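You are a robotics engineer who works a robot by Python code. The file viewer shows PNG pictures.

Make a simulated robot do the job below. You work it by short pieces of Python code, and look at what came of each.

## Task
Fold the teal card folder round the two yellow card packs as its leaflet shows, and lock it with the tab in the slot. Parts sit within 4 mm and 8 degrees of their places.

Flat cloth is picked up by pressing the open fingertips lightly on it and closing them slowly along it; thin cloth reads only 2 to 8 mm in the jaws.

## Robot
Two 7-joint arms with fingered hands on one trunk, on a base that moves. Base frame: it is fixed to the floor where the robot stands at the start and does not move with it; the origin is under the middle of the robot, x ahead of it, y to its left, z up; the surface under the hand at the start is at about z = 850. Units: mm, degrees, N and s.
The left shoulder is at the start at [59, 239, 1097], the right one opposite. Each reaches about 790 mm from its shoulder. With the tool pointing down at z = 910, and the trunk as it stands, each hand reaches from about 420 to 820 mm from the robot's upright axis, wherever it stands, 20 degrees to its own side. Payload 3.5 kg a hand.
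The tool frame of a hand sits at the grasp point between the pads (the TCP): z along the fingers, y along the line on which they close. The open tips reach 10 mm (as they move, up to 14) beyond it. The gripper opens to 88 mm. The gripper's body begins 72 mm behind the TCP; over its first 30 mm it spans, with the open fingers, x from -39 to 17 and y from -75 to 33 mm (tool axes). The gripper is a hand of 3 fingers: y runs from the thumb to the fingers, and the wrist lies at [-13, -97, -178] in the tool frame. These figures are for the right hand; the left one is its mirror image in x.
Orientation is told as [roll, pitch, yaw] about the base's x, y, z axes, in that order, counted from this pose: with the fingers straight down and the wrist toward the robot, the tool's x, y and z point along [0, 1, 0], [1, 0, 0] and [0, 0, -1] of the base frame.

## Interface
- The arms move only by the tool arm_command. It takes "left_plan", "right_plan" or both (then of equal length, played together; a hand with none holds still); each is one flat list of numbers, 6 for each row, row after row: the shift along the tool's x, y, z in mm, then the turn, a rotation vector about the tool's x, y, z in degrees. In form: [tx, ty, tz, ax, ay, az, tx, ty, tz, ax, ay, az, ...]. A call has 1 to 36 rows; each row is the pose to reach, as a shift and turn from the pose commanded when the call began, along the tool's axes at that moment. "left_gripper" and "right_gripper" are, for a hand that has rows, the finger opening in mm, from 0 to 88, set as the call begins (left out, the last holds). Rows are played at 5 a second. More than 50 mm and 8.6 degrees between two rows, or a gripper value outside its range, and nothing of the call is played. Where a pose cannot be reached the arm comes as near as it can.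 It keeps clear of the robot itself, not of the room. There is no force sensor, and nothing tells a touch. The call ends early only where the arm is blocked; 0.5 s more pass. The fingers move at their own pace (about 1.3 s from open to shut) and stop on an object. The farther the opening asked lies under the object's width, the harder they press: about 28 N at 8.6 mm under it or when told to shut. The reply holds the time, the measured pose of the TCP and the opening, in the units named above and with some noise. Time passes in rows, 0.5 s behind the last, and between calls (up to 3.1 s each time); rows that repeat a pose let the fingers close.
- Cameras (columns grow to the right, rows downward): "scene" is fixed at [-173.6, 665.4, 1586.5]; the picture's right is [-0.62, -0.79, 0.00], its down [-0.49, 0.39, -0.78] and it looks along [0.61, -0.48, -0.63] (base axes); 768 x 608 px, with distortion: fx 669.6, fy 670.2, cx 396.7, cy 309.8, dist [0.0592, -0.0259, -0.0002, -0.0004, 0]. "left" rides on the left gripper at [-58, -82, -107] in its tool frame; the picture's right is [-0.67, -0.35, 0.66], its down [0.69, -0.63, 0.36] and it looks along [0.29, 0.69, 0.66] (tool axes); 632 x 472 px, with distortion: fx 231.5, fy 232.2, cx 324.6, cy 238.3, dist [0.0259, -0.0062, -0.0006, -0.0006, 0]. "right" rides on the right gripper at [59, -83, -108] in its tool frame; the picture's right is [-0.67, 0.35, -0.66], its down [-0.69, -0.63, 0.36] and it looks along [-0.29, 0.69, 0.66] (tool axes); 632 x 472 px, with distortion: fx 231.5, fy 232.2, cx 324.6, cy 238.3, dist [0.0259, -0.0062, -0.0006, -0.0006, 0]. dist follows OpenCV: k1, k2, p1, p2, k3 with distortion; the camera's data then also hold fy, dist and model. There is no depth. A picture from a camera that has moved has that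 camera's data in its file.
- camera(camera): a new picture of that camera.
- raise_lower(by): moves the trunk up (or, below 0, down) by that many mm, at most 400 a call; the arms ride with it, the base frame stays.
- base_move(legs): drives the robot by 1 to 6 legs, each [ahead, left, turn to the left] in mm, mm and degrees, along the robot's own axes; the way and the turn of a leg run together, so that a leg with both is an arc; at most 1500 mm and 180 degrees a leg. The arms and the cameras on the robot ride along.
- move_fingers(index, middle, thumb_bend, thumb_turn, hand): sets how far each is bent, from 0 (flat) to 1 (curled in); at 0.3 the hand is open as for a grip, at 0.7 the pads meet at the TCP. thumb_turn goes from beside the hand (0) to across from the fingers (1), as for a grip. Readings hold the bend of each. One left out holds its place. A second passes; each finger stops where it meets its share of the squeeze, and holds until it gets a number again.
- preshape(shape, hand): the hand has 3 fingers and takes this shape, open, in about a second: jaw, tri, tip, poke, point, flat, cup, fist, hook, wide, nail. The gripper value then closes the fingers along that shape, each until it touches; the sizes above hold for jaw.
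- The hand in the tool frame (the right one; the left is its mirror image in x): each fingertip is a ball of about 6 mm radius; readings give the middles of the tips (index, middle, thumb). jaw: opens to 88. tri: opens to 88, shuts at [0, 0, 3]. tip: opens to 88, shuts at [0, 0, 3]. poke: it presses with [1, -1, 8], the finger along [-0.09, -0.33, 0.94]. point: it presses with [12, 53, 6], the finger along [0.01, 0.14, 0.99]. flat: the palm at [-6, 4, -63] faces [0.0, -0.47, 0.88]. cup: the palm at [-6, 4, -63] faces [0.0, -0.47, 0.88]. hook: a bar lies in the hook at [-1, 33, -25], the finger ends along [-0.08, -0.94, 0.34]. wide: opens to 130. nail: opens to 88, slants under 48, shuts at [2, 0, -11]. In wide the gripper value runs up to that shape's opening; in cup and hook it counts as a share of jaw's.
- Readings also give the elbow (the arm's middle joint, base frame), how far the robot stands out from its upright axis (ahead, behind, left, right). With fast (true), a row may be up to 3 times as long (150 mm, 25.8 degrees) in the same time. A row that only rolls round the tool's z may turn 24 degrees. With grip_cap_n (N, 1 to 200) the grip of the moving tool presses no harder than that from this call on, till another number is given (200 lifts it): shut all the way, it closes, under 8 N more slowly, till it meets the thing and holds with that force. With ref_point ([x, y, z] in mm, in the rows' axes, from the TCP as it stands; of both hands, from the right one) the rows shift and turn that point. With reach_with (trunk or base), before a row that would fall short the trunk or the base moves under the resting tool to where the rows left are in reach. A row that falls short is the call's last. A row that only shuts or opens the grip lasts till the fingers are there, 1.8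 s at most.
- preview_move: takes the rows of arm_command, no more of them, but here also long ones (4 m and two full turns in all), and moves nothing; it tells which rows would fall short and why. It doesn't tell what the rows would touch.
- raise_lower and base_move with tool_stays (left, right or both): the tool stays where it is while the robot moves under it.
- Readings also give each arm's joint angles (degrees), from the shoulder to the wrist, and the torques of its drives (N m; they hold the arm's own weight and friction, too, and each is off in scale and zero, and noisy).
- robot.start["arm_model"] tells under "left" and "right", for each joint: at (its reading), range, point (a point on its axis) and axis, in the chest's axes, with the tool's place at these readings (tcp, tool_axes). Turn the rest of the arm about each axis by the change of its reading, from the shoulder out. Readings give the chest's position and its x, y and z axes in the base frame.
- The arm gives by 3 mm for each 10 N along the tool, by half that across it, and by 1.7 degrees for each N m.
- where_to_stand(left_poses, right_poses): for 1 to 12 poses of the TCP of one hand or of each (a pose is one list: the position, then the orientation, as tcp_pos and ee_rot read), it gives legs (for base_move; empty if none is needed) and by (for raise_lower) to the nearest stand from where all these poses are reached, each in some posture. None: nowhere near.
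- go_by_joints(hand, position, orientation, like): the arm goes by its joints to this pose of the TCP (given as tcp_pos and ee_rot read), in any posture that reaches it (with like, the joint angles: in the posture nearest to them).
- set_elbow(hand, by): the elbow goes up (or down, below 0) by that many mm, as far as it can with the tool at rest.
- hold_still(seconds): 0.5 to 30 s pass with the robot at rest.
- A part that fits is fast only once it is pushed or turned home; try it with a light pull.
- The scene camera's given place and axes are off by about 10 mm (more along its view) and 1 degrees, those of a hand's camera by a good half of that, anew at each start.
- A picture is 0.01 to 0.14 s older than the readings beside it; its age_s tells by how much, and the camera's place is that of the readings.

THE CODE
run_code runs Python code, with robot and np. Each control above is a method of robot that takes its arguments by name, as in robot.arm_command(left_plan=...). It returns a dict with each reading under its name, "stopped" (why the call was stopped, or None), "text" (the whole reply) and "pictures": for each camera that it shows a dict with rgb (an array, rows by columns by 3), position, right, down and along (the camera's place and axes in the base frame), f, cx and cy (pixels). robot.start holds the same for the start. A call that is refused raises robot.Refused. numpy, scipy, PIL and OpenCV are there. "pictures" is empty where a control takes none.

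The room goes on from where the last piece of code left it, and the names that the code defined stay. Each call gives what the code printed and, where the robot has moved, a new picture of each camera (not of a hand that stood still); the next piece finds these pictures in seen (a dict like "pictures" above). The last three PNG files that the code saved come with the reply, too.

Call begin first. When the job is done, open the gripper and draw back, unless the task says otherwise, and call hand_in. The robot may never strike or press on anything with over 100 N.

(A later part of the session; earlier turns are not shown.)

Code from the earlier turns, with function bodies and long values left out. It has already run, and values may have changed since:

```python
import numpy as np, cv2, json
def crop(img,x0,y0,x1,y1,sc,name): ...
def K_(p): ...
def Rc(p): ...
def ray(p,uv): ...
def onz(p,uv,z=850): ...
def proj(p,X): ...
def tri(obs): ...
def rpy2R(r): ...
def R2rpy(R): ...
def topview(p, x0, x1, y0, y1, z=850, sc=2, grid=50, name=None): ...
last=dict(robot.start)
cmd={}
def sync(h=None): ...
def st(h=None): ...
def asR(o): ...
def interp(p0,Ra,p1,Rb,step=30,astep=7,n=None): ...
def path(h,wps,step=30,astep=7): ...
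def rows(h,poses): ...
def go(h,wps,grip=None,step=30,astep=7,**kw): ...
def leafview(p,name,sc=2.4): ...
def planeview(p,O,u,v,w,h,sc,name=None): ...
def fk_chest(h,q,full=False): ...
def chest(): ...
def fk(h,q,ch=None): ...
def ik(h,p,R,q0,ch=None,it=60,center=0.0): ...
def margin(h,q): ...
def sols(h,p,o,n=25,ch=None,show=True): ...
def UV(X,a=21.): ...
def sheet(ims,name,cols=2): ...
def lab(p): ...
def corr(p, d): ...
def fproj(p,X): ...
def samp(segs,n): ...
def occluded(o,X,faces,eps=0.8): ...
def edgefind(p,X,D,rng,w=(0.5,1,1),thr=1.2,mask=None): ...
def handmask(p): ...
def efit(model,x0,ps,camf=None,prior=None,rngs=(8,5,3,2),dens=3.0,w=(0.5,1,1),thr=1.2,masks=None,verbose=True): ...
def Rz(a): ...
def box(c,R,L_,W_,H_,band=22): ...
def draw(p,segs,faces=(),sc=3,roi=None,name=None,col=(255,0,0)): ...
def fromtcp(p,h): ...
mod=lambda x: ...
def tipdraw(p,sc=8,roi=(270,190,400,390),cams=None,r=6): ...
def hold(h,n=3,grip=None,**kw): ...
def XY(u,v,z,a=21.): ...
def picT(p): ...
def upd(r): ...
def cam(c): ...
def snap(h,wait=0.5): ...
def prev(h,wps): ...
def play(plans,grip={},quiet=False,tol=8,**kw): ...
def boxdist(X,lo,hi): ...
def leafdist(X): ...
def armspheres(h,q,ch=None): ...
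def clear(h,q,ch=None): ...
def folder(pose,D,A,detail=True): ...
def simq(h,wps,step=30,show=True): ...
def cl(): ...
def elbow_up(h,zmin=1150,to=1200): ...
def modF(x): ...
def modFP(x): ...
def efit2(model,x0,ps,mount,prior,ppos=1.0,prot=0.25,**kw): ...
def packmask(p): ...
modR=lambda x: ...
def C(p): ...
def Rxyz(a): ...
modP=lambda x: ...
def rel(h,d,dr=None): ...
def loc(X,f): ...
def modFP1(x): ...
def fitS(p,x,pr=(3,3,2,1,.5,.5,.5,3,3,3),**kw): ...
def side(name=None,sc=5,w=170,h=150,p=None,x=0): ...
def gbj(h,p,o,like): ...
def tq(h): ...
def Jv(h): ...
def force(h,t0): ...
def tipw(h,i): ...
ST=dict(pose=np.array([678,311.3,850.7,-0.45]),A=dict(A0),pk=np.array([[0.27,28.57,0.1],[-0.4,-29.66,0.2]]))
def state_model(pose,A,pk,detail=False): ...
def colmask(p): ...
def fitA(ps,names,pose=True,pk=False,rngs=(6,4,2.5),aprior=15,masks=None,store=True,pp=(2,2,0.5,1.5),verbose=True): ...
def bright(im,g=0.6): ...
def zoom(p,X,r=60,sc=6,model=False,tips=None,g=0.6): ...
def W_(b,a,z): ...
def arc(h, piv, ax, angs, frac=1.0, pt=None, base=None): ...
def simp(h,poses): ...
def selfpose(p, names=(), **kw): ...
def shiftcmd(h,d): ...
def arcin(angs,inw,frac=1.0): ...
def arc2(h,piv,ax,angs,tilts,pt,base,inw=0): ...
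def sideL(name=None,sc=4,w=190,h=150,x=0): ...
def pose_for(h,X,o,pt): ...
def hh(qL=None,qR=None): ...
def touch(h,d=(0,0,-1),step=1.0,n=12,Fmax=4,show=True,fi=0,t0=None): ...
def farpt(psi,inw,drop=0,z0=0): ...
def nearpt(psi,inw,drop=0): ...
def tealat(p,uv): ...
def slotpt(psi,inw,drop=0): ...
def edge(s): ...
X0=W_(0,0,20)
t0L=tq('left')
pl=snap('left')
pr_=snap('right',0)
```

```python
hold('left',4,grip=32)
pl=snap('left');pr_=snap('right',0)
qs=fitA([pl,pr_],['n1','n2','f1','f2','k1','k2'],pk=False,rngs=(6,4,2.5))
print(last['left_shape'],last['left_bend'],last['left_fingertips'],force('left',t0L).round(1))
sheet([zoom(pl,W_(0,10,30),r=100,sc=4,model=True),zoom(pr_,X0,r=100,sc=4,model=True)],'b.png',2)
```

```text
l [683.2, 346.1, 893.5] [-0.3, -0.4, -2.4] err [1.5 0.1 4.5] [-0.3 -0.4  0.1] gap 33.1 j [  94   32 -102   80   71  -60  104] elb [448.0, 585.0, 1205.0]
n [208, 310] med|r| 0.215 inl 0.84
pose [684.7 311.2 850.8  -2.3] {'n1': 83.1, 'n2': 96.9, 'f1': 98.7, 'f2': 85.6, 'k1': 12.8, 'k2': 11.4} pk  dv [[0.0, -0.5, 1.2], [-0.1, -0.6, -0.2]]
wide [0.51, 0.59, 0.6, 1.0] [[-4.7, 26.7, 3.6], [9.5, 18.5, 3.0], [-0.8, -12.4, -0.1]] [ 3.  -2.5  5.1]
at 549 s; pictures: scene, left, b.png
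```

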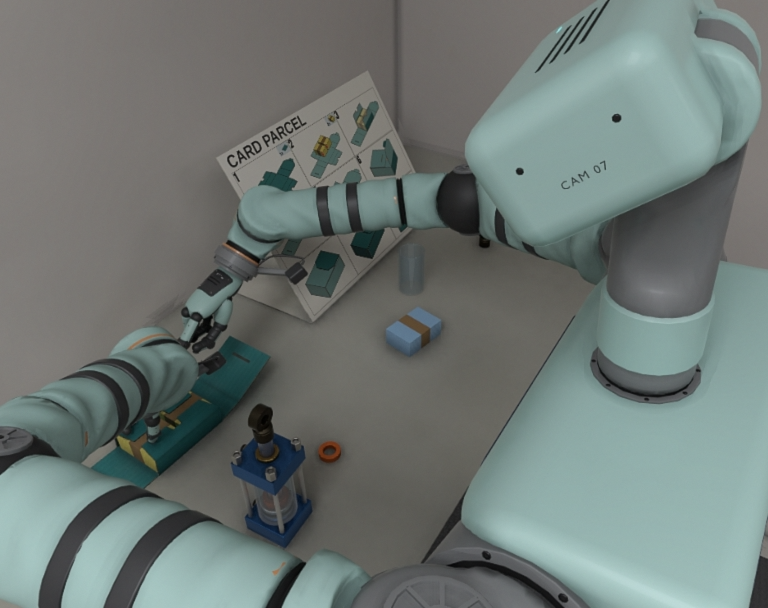

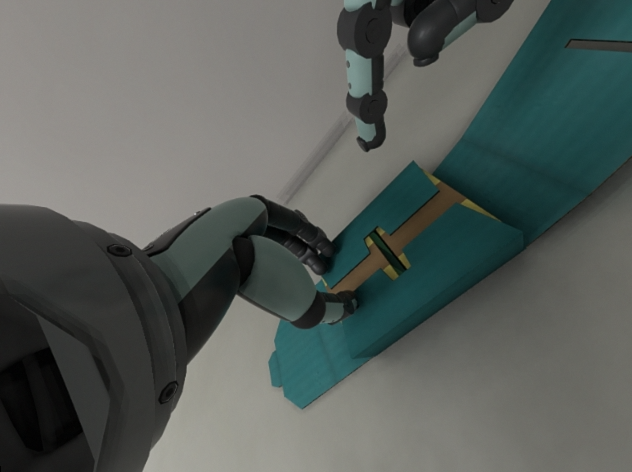

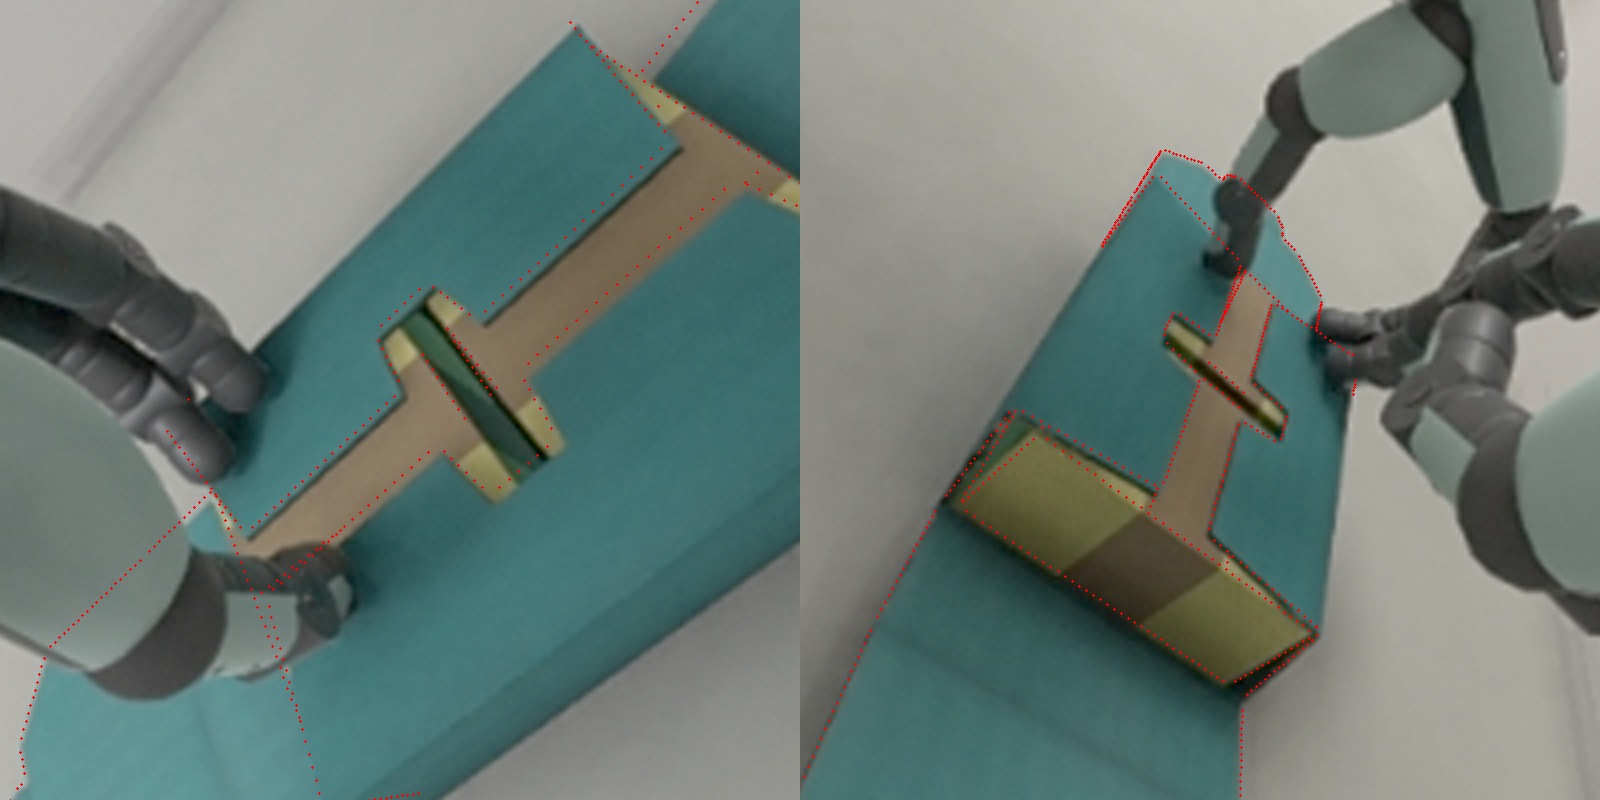

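```python
go('left',[rel('left',[0,0,2.5])],step=1.0,quiet=True)
hold('left',4,grip=44)
go('left',[rel('left',[0,0,2])],step=1.0,quiet=True)
pl=snap('left');pr_=snap('right',0)
ST['pk'][:,0]=-2.5
ST['A'].update(f1=93,f2=83,n1=90,n2=85)
qs=fitA([pl,pr_],['n1','n2','f1','f2','k1','k2'],pk=True,rngs=(6,4,2.5))
print(last['left_shape'],last['left_bend'],last['left_fingertips'],force('left',t0L).round(1))
print([loc(tipw('left',i),ST['pose']).round(1).tolist() for i in range(3)],edge('n'),edge('f'))
sheet([zoom(pl,W_(0,10,30),r=100,sc=4,model=True),zoom(pr_,X0,r=100,sc=4,model=True)],'b.png',2)
```

```text
l [681.9, 345.9, 894.3] [-0.1, -0.1, -2.3] err [ 0.2 -0.1  2.8] [-0.1 -0.1  0.2] gap 35.3 j [  94   32 -102   80   71  -60  103] elb [450.0, 583.0, 1204.0]
n [194, 254] med|r| 0.163 inl 0.91
pose [685.3 310.5 850.9  -2.4] {'n1': 91.9, 'n2': 88.8, 'f1': 94.8, 'f2': 89.5, 'k1': 12.8, 'k2': 11.4} pk [ -5.1  28.3  -0.3  -3.1 -29.5  -0.1] dv [[-0.2, 0.4, 1.5], [-0.2, 0.0, -0.5]]
wide [0.52, 0.5, 0.52, 1.0] [[-4.9, 26.3, 2.4], [10.0, 27.7, 2.9], [0.0, -27.4, 3.7]] [-0.5 -1.7  0.3]
[[22.2, 29.7, 40.2], [23.5, 44.6, 39.6], [-31.6, 34.5, 39.0]] (np.float64(6.9), np.float64(32.6)) (np.float64(5.3), np.float64(30.3))
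at 554 s; pictures: scene, left, b.png
```

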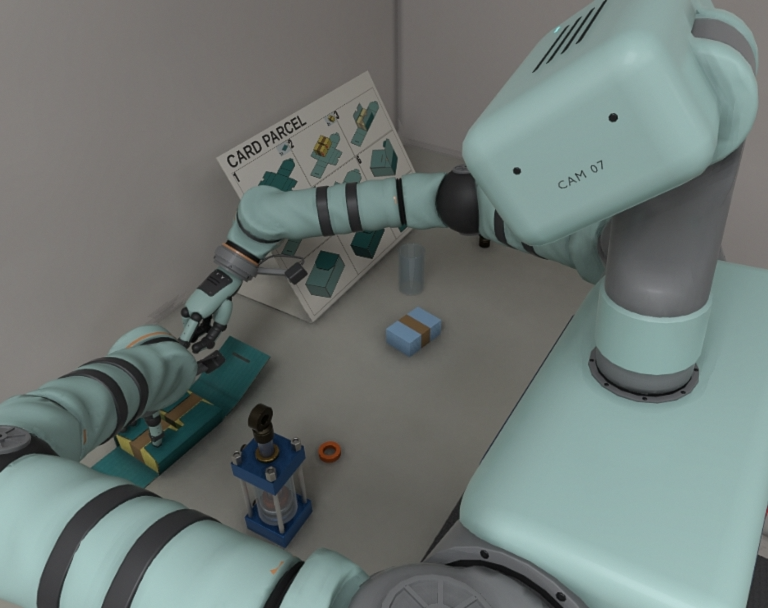

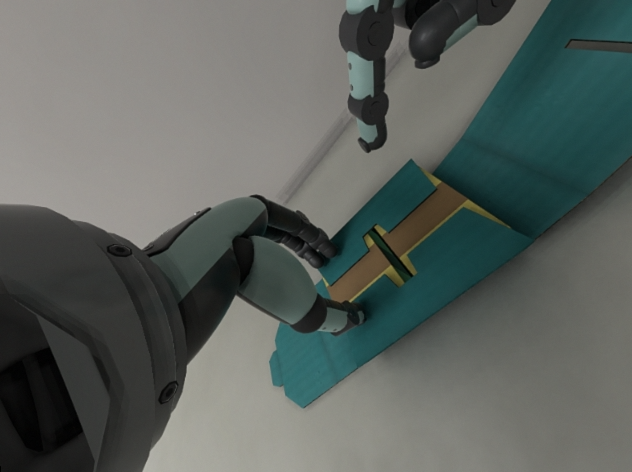

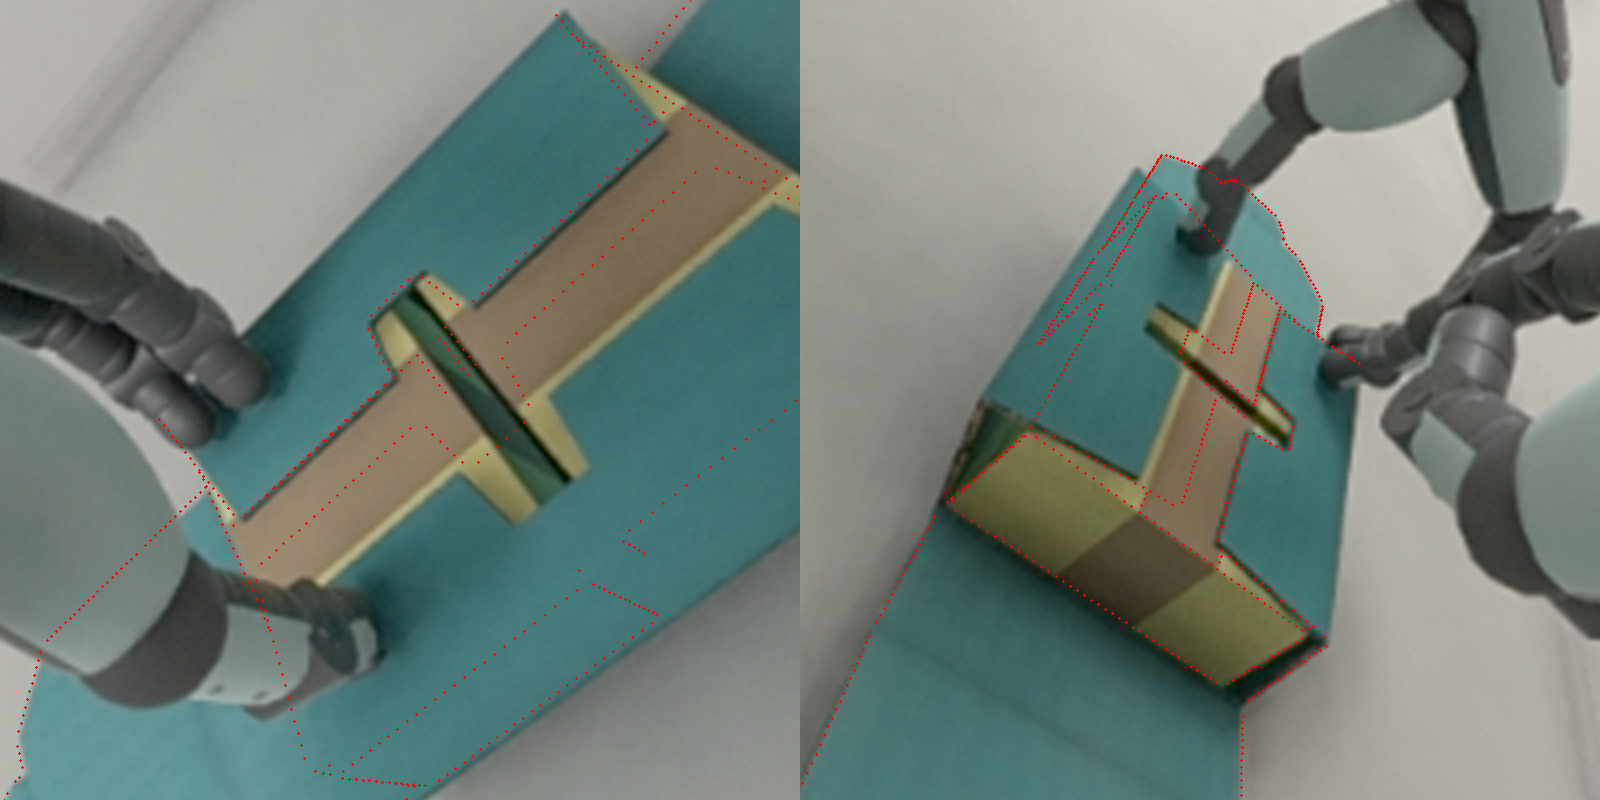

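```python
ST['A'].update(f1=94,f2=89,n1=73,n2=107)
ST['pk'][:,0]=-3.2
qs=fitA([pl,pr_],['n1','n2','f1','f2','k1','k2'],pk=True,rngs=(6,4,2.5))
print([loc(tipw('left',i),ST['pose']).round(1).tolist() for i in range(3)],edge('n'),edge('f'))
sheet([zoom(pl,W_(0,10,30),r=100,sc=4,model=True),zoom(pr_,X0,r=100,sc=4,model=True)],'b.png',2)
```

```text
n [268, 318] med|r| 0.163 inl 0.9
pose [685.4 310.6 851.   -2.4] {'n1': 74.2, 'n2': 106.4, 'f1': 94.6, 'f2': 89.9, 'k1': 12.6, 'k2': 11.5} pk [ -5.2  28.   -0.1  -5.2 -29.5   0. ] dv [[0.3, 0.6, 1.5], [0.3, 0.0, -0.4]]
[[22.1, 29.5, 40.1], [23.4, 44.4, 39.6], [-31.6, 34.4, 38.9]] (np.float64(16.9), np.float64(31.4)) (np.float64(5.4), np.float64(30.3))
at 554 s; pictures: b.png
```

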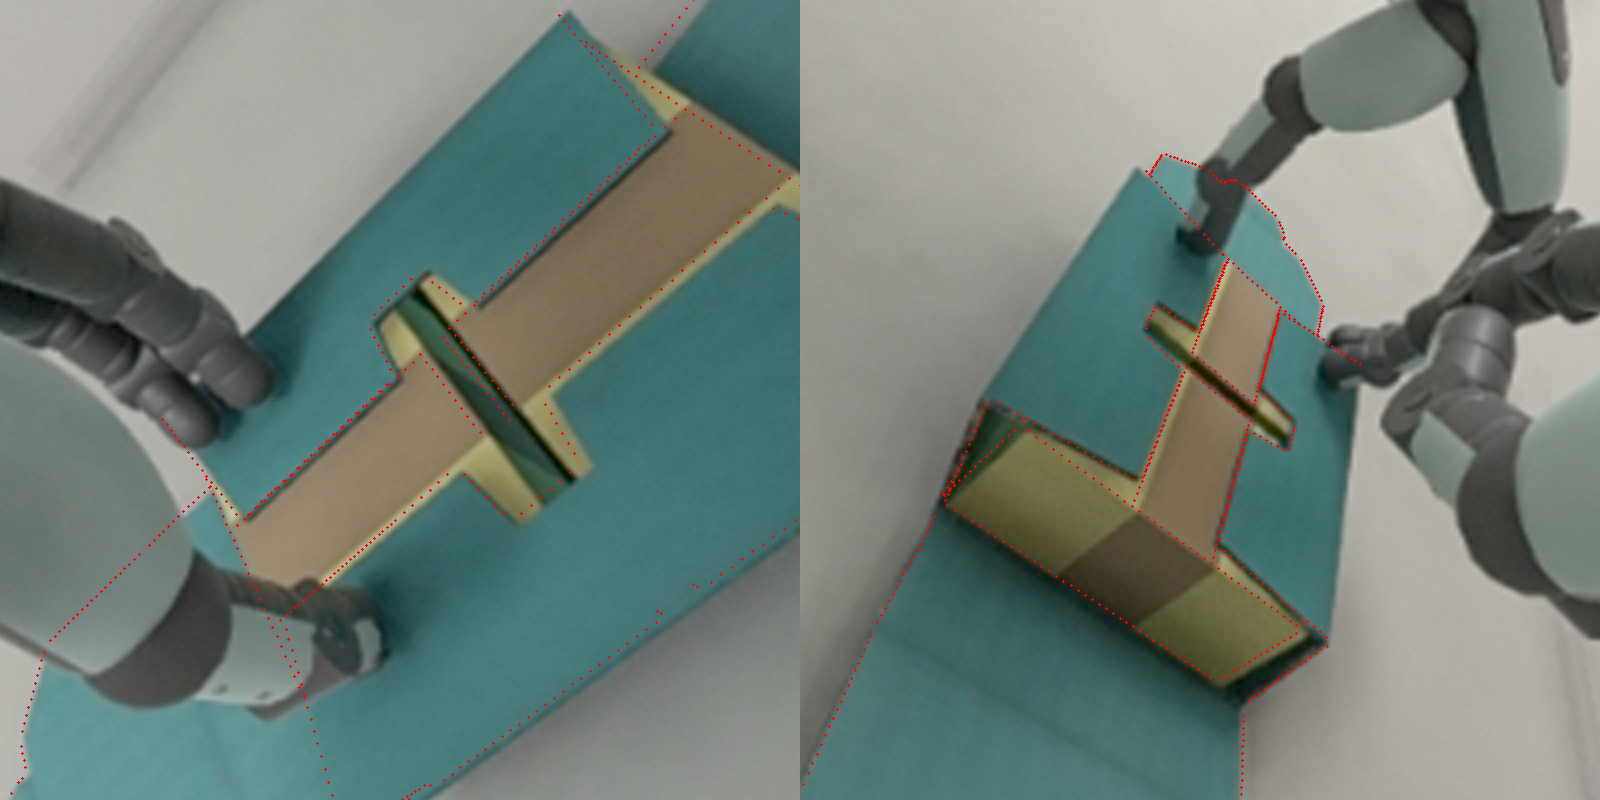

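```python
go('left',[rel('left',[0,0,10])],step=2.0,quiet=True)
go('left',[rel('left',[0,0,25])],step=5.0)
pl=snap('left');pr_=snap('right',0)
ST['A'].update(f1=65,f2=57,n1=63,n2=70)
ST['pk'][:,0]=-3.2
qs=fitA([pl,pr_],['n1','n2','f1','f2','k1','k2'],pk=True,rngs=(10,6,4,2.5))
print([loc(tipw('left',i),ST['pose']).round(1).tolist() for i in range(3)],edge('n'),edge('f'))
sheet([zoom(pl,W_(0,10,30),r=130,sc=3,model=True),zoom(pr_,X0,r=130,sc=3,model=True)],'b.png',2)
```

```text
l [681.7, 347.4, 927.5] [0.1, 0.3, -2.3] err [-0.   1.4 -1. ] [0.1 0.3 0.2] gap 43.4 j [  98   34 -102   83   76  -62  102] elb [445.0, 587.0, 1229.0]
n [262, 311] med|r| 0.257 inl 0.9
pose [685.9 310.5 851.2  -2.6] {'n1': 73.9, 'n2': 73.3, 'f1': 75.7, 'f2': 41.5, 'k1': 13.0, 'k2': 11.1} pk [ -2.6  27.3  -0.6  -2.7 -29.5  -0.4] dv [[1.2, 0.0, 0.4], [-0.1, -0.3, 0.6]]
[[21.5, 32.0, 72.5], [21.9, 46.9, 73.2], [-34.1, 37.1, 73.0]] (np.float64(22.6), np.float64(50.2)) (np.float64(34.6), np.float64(62.4))
at 557 s; pictures: scene, left, b.png
```

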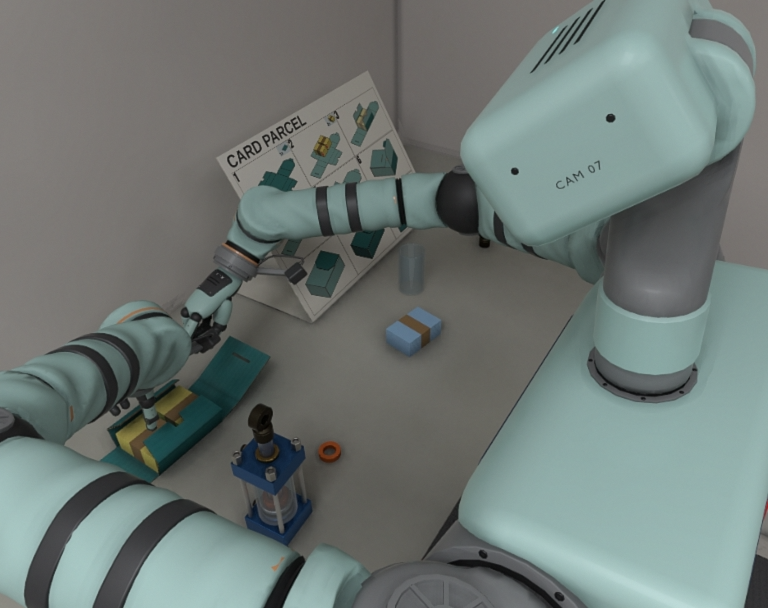

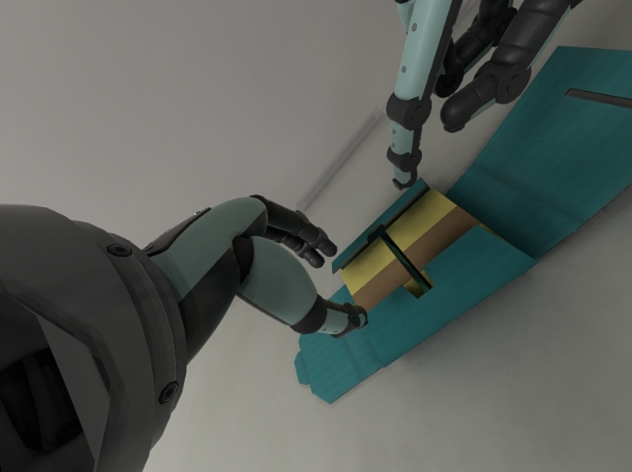

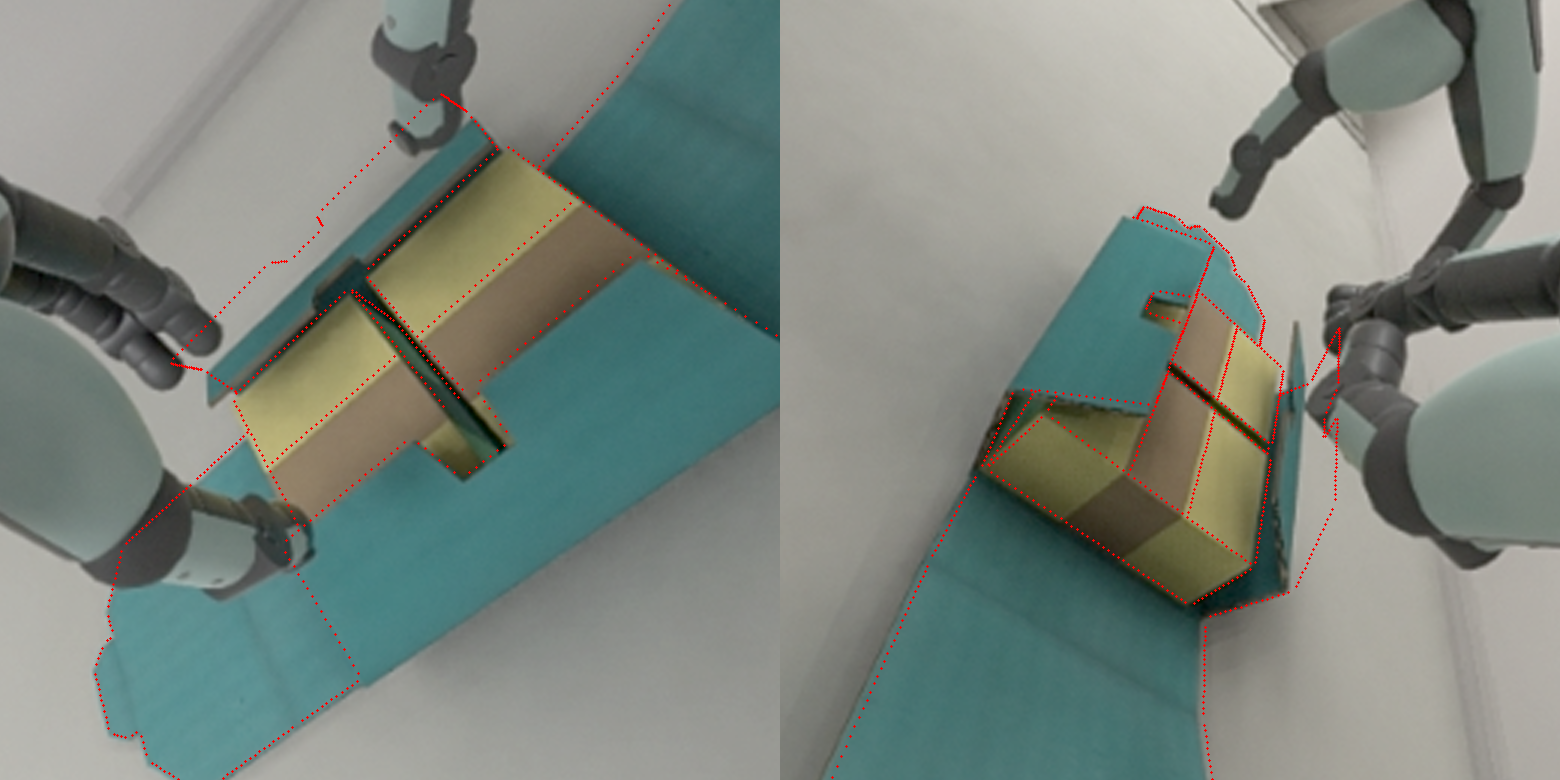

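```python
ST['A'].update(f1=76,f2=66,n1=70,n2=79)
qs=fitA([pl,pr_],['n1','n2','f1','f2','k1','k2'],pk=True,rngs=(8,6,4,2.5))
print(edge('n'),edge('f'))
upd(robot.hold_still(seconds=10))
pl2=snap('left');pr2=snap('right',0)
qs=fitA([pl2,pr2],['n1','n2','f1','f2','k1','k2'],pk=True,rngs=(4,2.5))
sheet([zoom(pl2,W_(0,10,30),r=130,sc=3,model=True),zoom(pr2,X0,r=130,sc=3,model=True)],'b.png',2)
```

```text
n [300, 345] med|r| 0.141 inl 0.93
pose [685.5 310.6 851.3  -2.5] {'n1': 73.7, 'n2': 80.2, 'f1': 79.4, 'f2': 50.6, 'k1': 12.6, 'k2': 11.4} pk [ -3.   27.9   0.1  -3.1 -29.5  -0.2] dv [[0.8, -0.1, 0.5], [0.1, -0.2, 0.1]]
(np.float64(20.7), np.float64(46.7)) (np.float64(26.2), np.float64(58.6))
n [299, 346] med|r| 0.134 inl 0.93
pose [685.4 310.6 851.4  -2.5] {'n1': 73.7, 'n2': 80.3, 'f1': 80.5, 'f2': 48.8, 'k1': 12.5, 'k2': 11.6} pk [ -3.   27.9   0.1  -3.1 -29.5  -0.2] dv [[0.8, -0.0, 0.4], [0.1, -0.3, 0.1]]
at 568 s; pictures: scene, b.png
```

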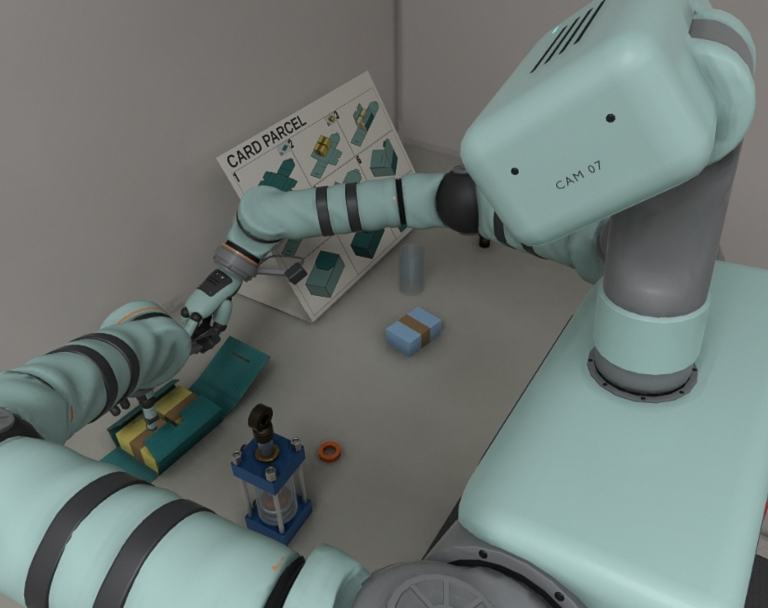

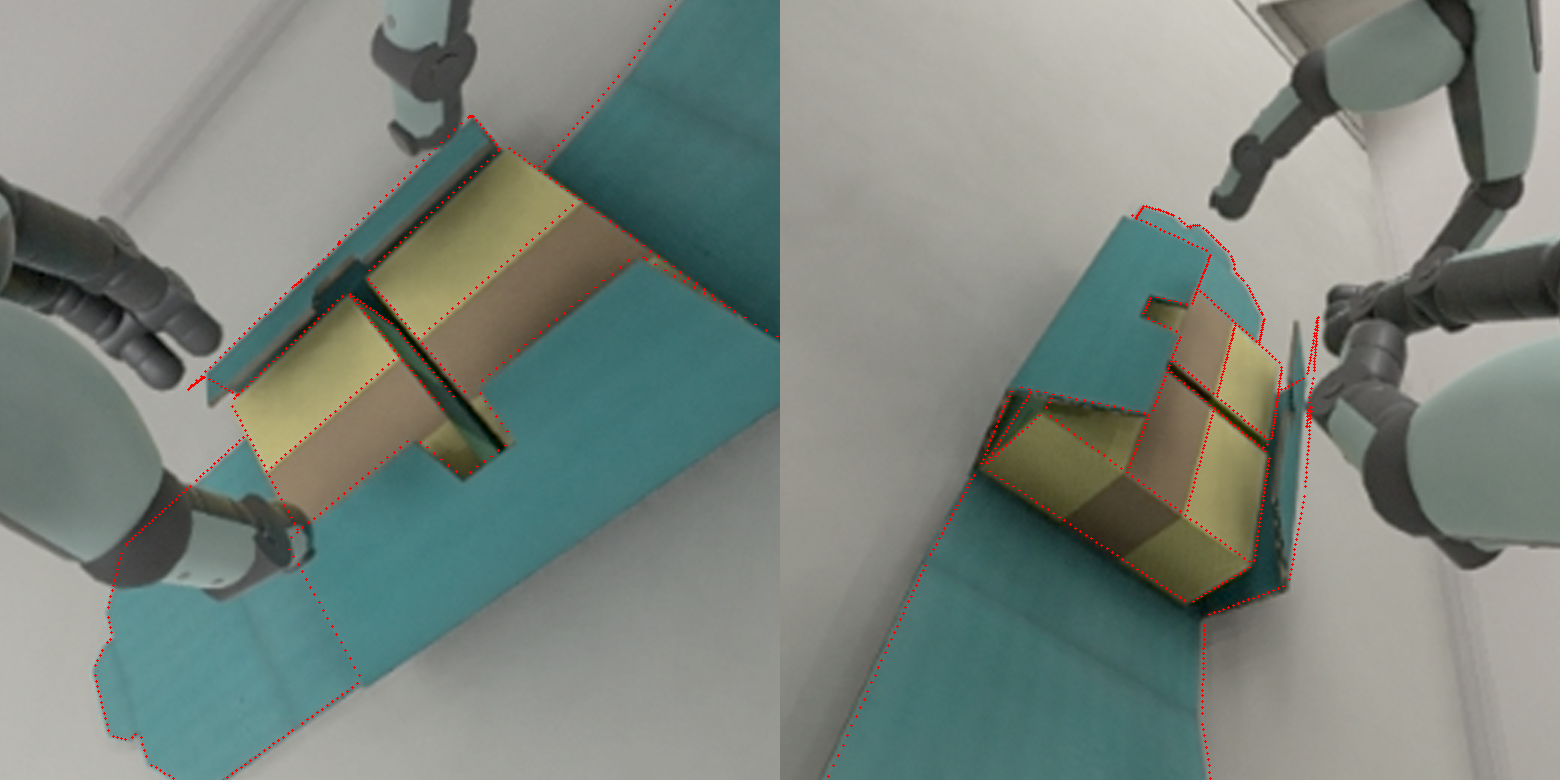

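```python
ST['A'].update(f1=76,f2=68)
hold('left',5,grip=100)
print(last['left_fingertips'],last['left_bend'])
th=np.array([0,-55.5,0.])
yw=ST['pose'][3]
go('left',[pose_for('left',W_(-48,30,56),[0,0,yw],np.array(last['left_fingertips'][2]))],step=10)
pl=snap('left');pr_=snap('right',0)
qs=fitA([pl,pr_],['n1','n2','f1','f2'],rngs=(3,2.5))
print([loc(tipw('left',i),ST['pose']).round(1).tolist() for i in range(3)],edge('n'),edge('f'),hh());cl()
sheet([zoom(pl,W_(0,10,30),r=130,sc=3,model=True),zoom(pr_,X0,r=130,sc=3,model=True)],'b.png',2)
```

```text
l [681.8, 347.3, 927.3] [-0.1, 0.1, -2.3] err [ 0.1  1.3 -1.2] [-0.1  0.1  0.2] gap 96.9 j [  98   34 -102   83   76  -62  102] elb [445.0, 587.0, 1229.0]
[[-5.0, 53.0, 1.0], [9.0, 56.3, 0.2], [-0.2, -55.5, -1.4]] [0.27, 0.26, 0.08, 0.98]
l [695.5, 341.1, 907.0] [0.0, 0.2, -2.2] err [1.2 0.7 1. ] [0.  0.2 0.3] gap 96.9 j [  96   30 -101   77   75  -60  100] elb [450.0, 571.0, 1210.0]
n [281, 339] med|r| 0.132 inl 0.94
pose [685.2 310.5 851.3  -2.5] {'n1': 73.7, 'n2': 80.2, 'f1': 78.0, 'f2': 63.9} pk  dv [[-0.4, -1.7, -0.0], [-0.1, -0.2, -0.1]]
[[62.1, 26.0, 54.5], [65.3, 40.1, 55.3], [-46.4, 30.6, 57.3]] (np.float64(20.7), np.float64(46.7)) (np.float64(22.1), np.float64(53.4)) (55, 5, 6)
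clear {'left': ('cyltop', 55), 'right': ('leaf', 71)}
at 572 s; pictures: scene, left, b.png
```

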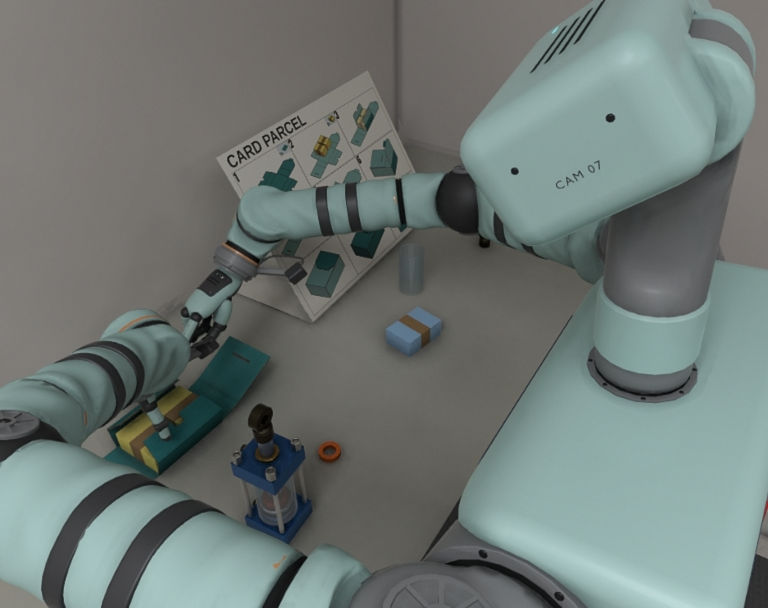

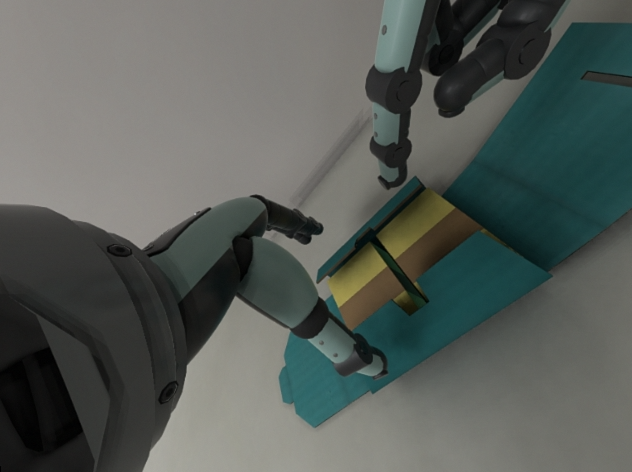

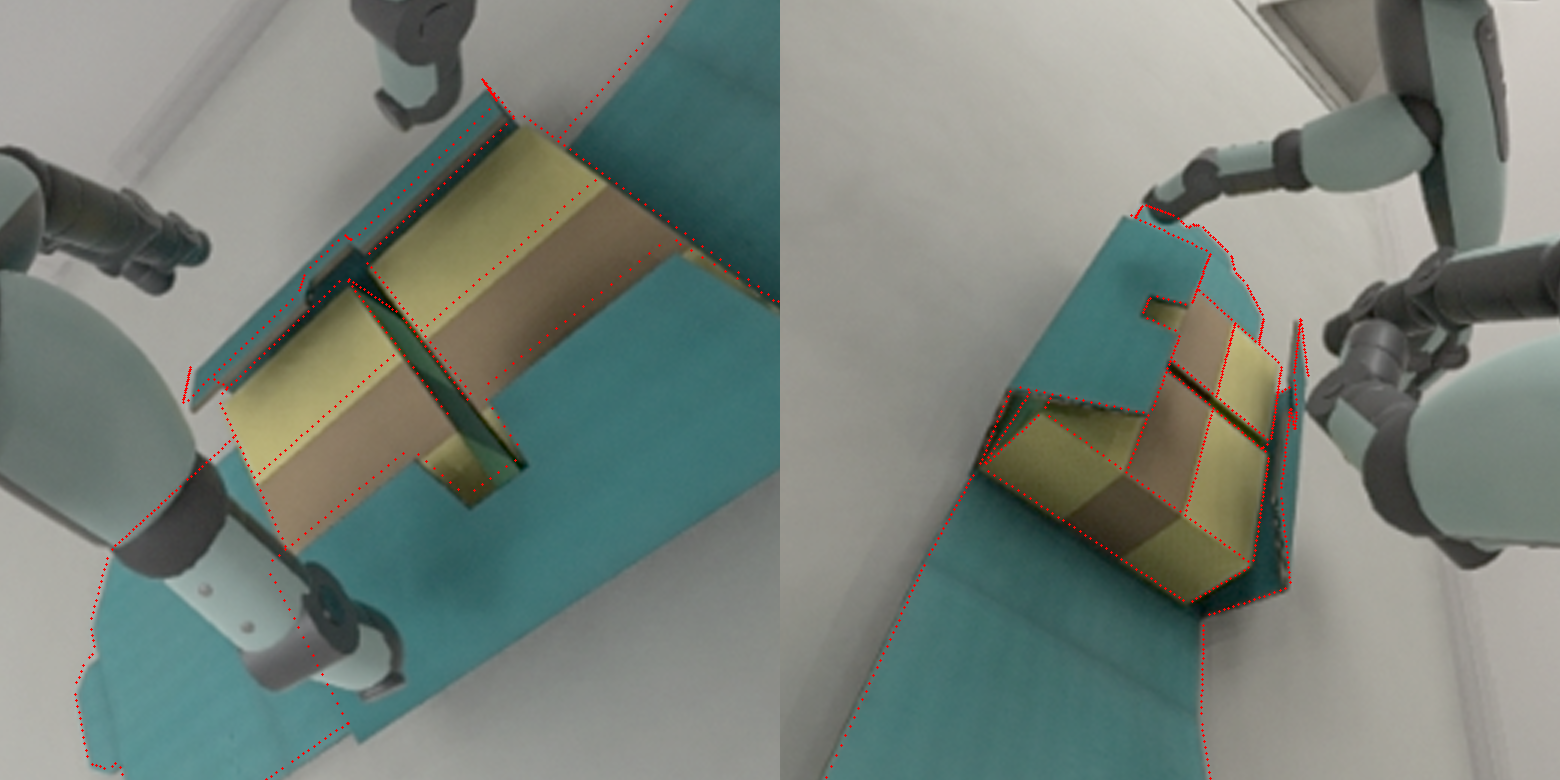

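```python
th=np.array([-0.2,-55.5,-1.4])
def thp(b,z,a=30): return pose_for('left',W_(b,a,z),[0,0,yw],th)
go('left',[thp(-48.5,45)],step=5,quiet=True);hold('left',1,quiet=True);t0L=tq('left')
go('left',[thp(-48,39.8),thp(-43,38.8),thp(-37,38.0)],step=1.5)
def look(names,pk=True,rngs=(8,6,4,2.5),X=None,r=130,sc=3,**A):
    global pl,pr_,qs
    ST['A'].update(A)
    pl=snap('left');pr_=snap('right',0)
    qs=fitA([pl,pr_],names,pk=pk,rngs=rngs)
    for q in qs: q['corrected']=True
    X=W_(0,0,25) if X is None else X
    sheet([zoom(qs[0],X,r=r,sc=sc,model=True),zoom(qs[1],X,r=r,sc=sc,model=True)],'b.png',2)
look(['n1','n2','f1','f2'],n1=91,n2=84)
print([loc(tipw('left',i),ST['pose']).round(1).tolist() for i in range(3)],edge('n'),edge('f'),force('left',t0L).round(1))
```

```text
l [705.5, 341.2, 888.2] [0.0, 0.4, -2.3] err [0.5 1.4 0.3] [0.  0.4 0.2] gap 97.4 j [  93   28 -101   71   74  -58   96] elb [452.0, 565.0, 1194.0]
n [261, 342] med|r| 0.117 inl 0.93
pose [685.2 310.9 851.3  -2.6] {'n1': 89.8, 'n2': 87.8, 'f1': 76.8, 'f2': 66.0} pk [ -2.9  28.    0.1  -2.9 -29.5   0. ] dv [[0.4, -0.9, 0.3], [-0.2, -0.6, 0.1]]
[[71.7, 26.0, 35.5], [75.3, 40.5, 36.3], [-36.4, 30.8, 38.7]] (np.float64(8.1), np.float64(34.4)) (np.float64(22.5), np.float64(52.8)) [-1.4  0.3  1.2]
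at 576 s; pictures: scene, left, b.png
```

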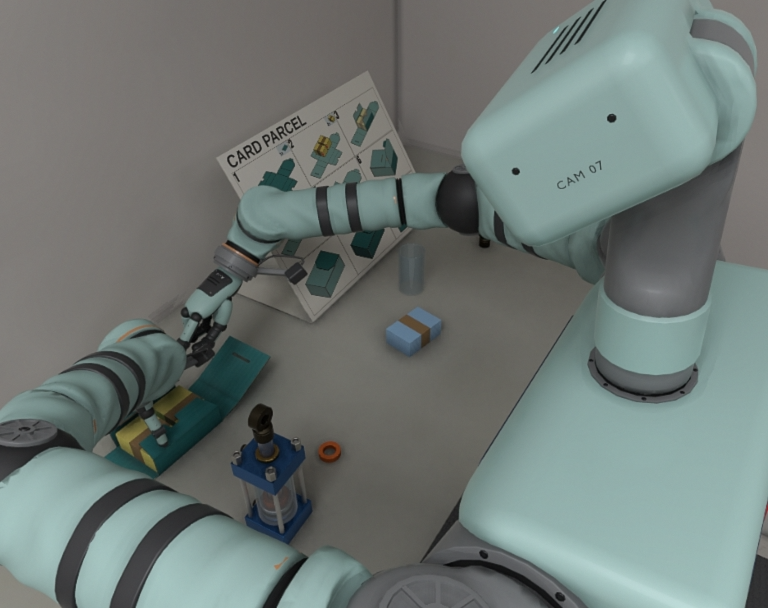

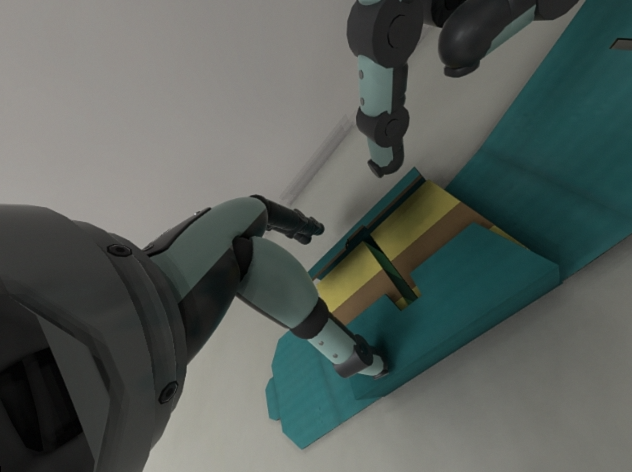

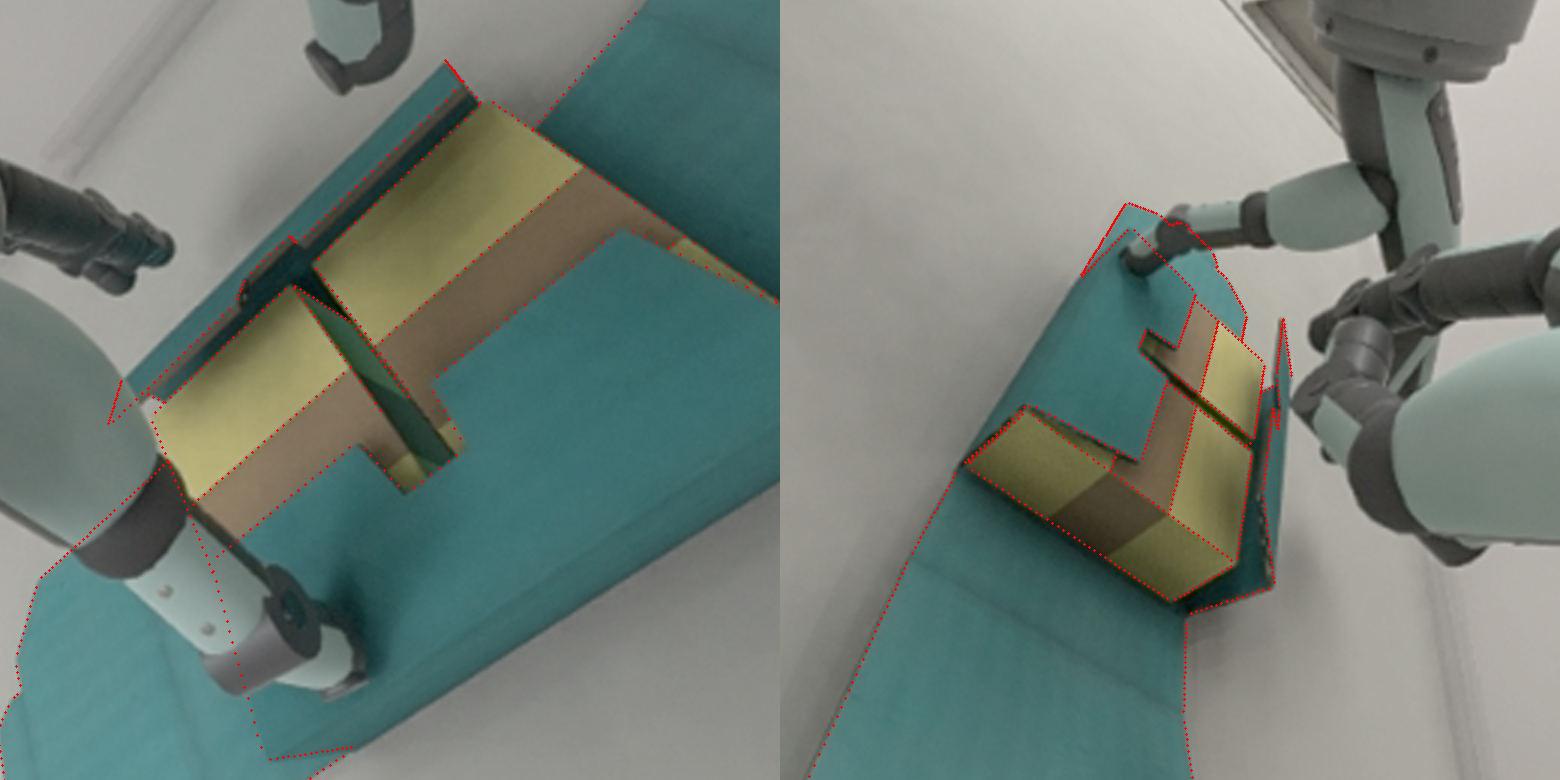

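```python
go('left',[thp(-36,37.2),thp(-29.5,36.3)],step=1.2)
ST['pk'][:,0]=2.0
look(['n1','n2','f1','f2'],n1=101,n2=81)
print([loc(tipw('left',i),ST['pose']).round(1).tolist() for i in range(3)],edge('n'),edge('f'),force('left',t0L).round(1))
```

```text
l [712.1, 341.1, 887.1] [0.0, 0.5, -2.2] err [-0.4  1.2  0.9] [0.  0.5 0.3] gap 95.0 j [  93   27 -101   68   75  -57   94] elb [450.0, 560.0, 1186.0]
n [229, 336] med|r| 0.156 inl 0.9
pose [685.3 310.9 851.4  -2.6] {'n1': 90.7, 'n2': 92.3, 'f1': 76.3, 'f2': 66.7} pk [  5.2  28.   -0.8  -2.7 -29.5   0. ] dv [[0.3, -0.5, 1.3], [-0.5, -0.6, 0.1]]
[[78.2, 27.0, 34.5], [81.6, 41.1, 35.2], [-30.6, 32.0, 38.1]] (np.float64(7.6), np.float64(31.2)) (np.float64(22.6), np.float64(52.6)) [-2.4  0.1  2.8]
at 579 s; pictures: scene, left, b.png
```

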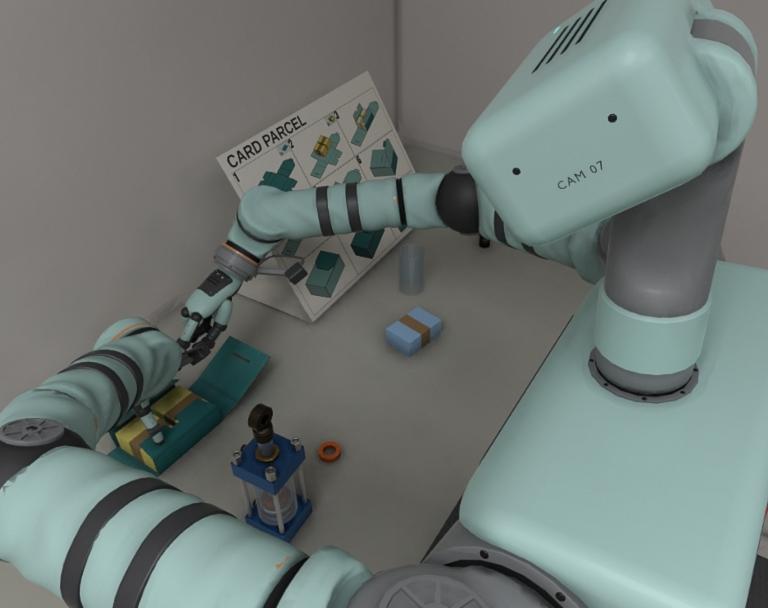

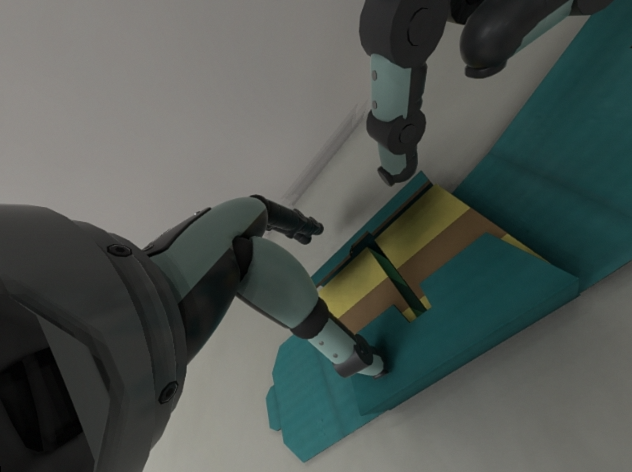

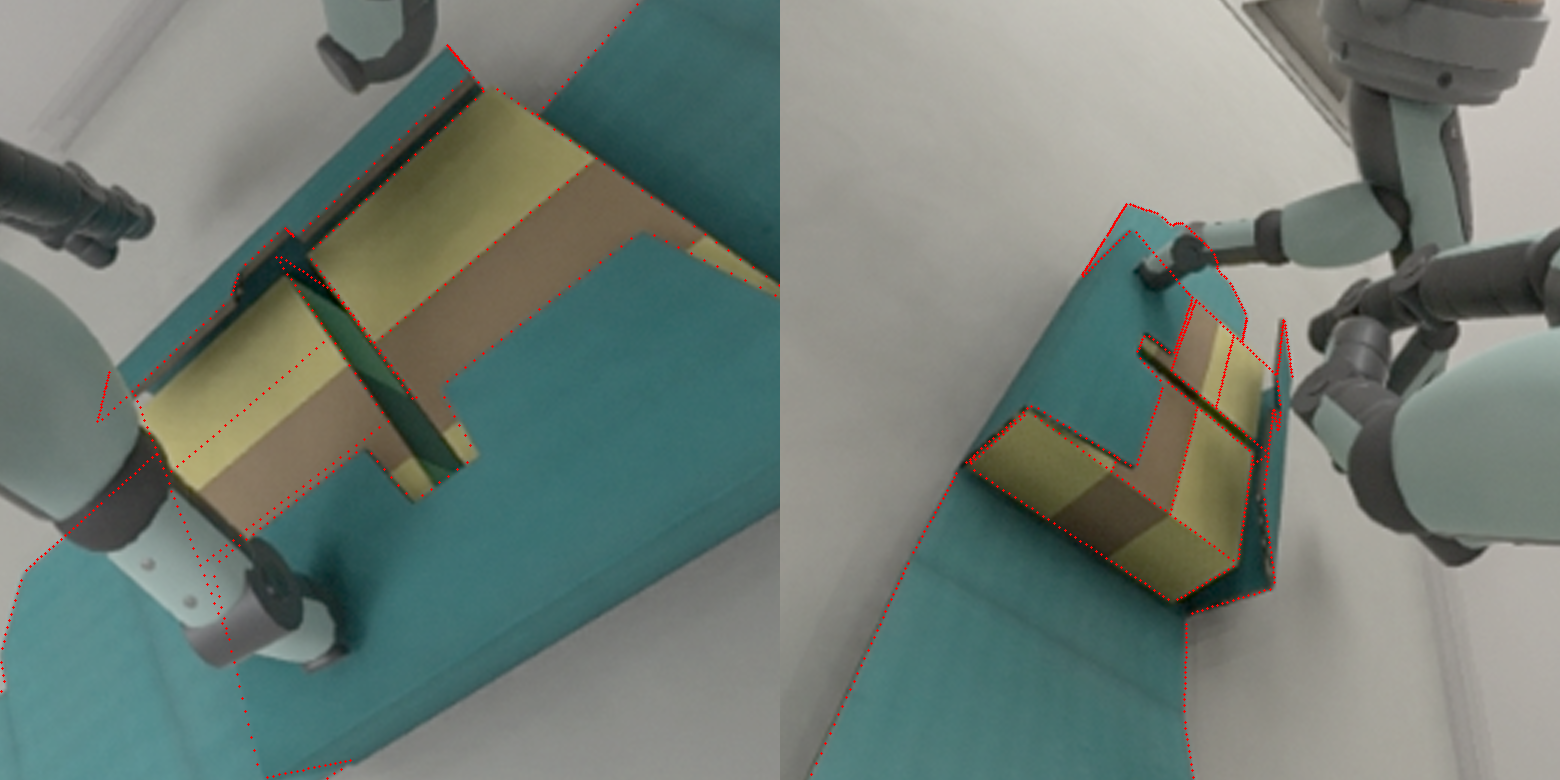

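```python
go('left',[thp(-31,48),thp(-49,48)],step=5,quiet=True,grip_cap_n=25)
hold('left',1,quiet=True);t0L=tq('left')
go('left',[thp(-49.5,39.3),thp(-44,38.0),thp(-39,36.5)],step=1.5,quiet=True)
for z in (35,33.5,32,30.5):
    go('left',[thp(-38.5,z)],quiet=True);hold('left',1,quiet=True);F=force('left',t0L);print(z,F.round(1),last['left_fingertips'][2],loc(tipw('left',2),ST['pose']).round(1))
    if F[2]>6.5: break
zz=z
ST['pk'][:,0]=-2.8;ST['pk'][:,2]=0
look(['n1','n2','f1','f2'],n1=90,n2=90)
print([loc(tipw('left',i),ST['pose']).round(1).tolist() for i in range(3)],edge('n'),edge('f'),force('left',t0L).round(1))
```

```text
35 [-0.8 -0.2  4.4] [-0.2, -57.9, -2.1] [-40.4  30.6  38.7]
33.5 [-2.8  0.8  6. ] [-0.1, -56.2, -3.3] [-39.6  30.3  40.3]
32 [-1.8  0.6  8.6] [-0.3, -55.0, -1.3] [-38.6  30.   38.2]
n [267, 342] med|r| 0.138 inl 0.91
pose [685.4 311.3 851.5  -2.6] {'n1': 89.9, 'n2': 91.8, 'f1': 76.8, 'f2': 65.9} pk [ -2.6  28.2   0.   -2.6 -29.4   0. ] dv [[0.3, -0.2, 1.6], [-0.1, -2.0, -0.1]]
[[70.2, 25.1, 34.9], [72.6, 39.5, 34.7], [-38.6, 29.7, 38.2]] (np.float64(8.0), np.float64(32.0)) (np.float64(22.5), np.float64(52.8)) [-2.   0.5  8.5]
at 588 s; pictures: scene, left, b.png
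```

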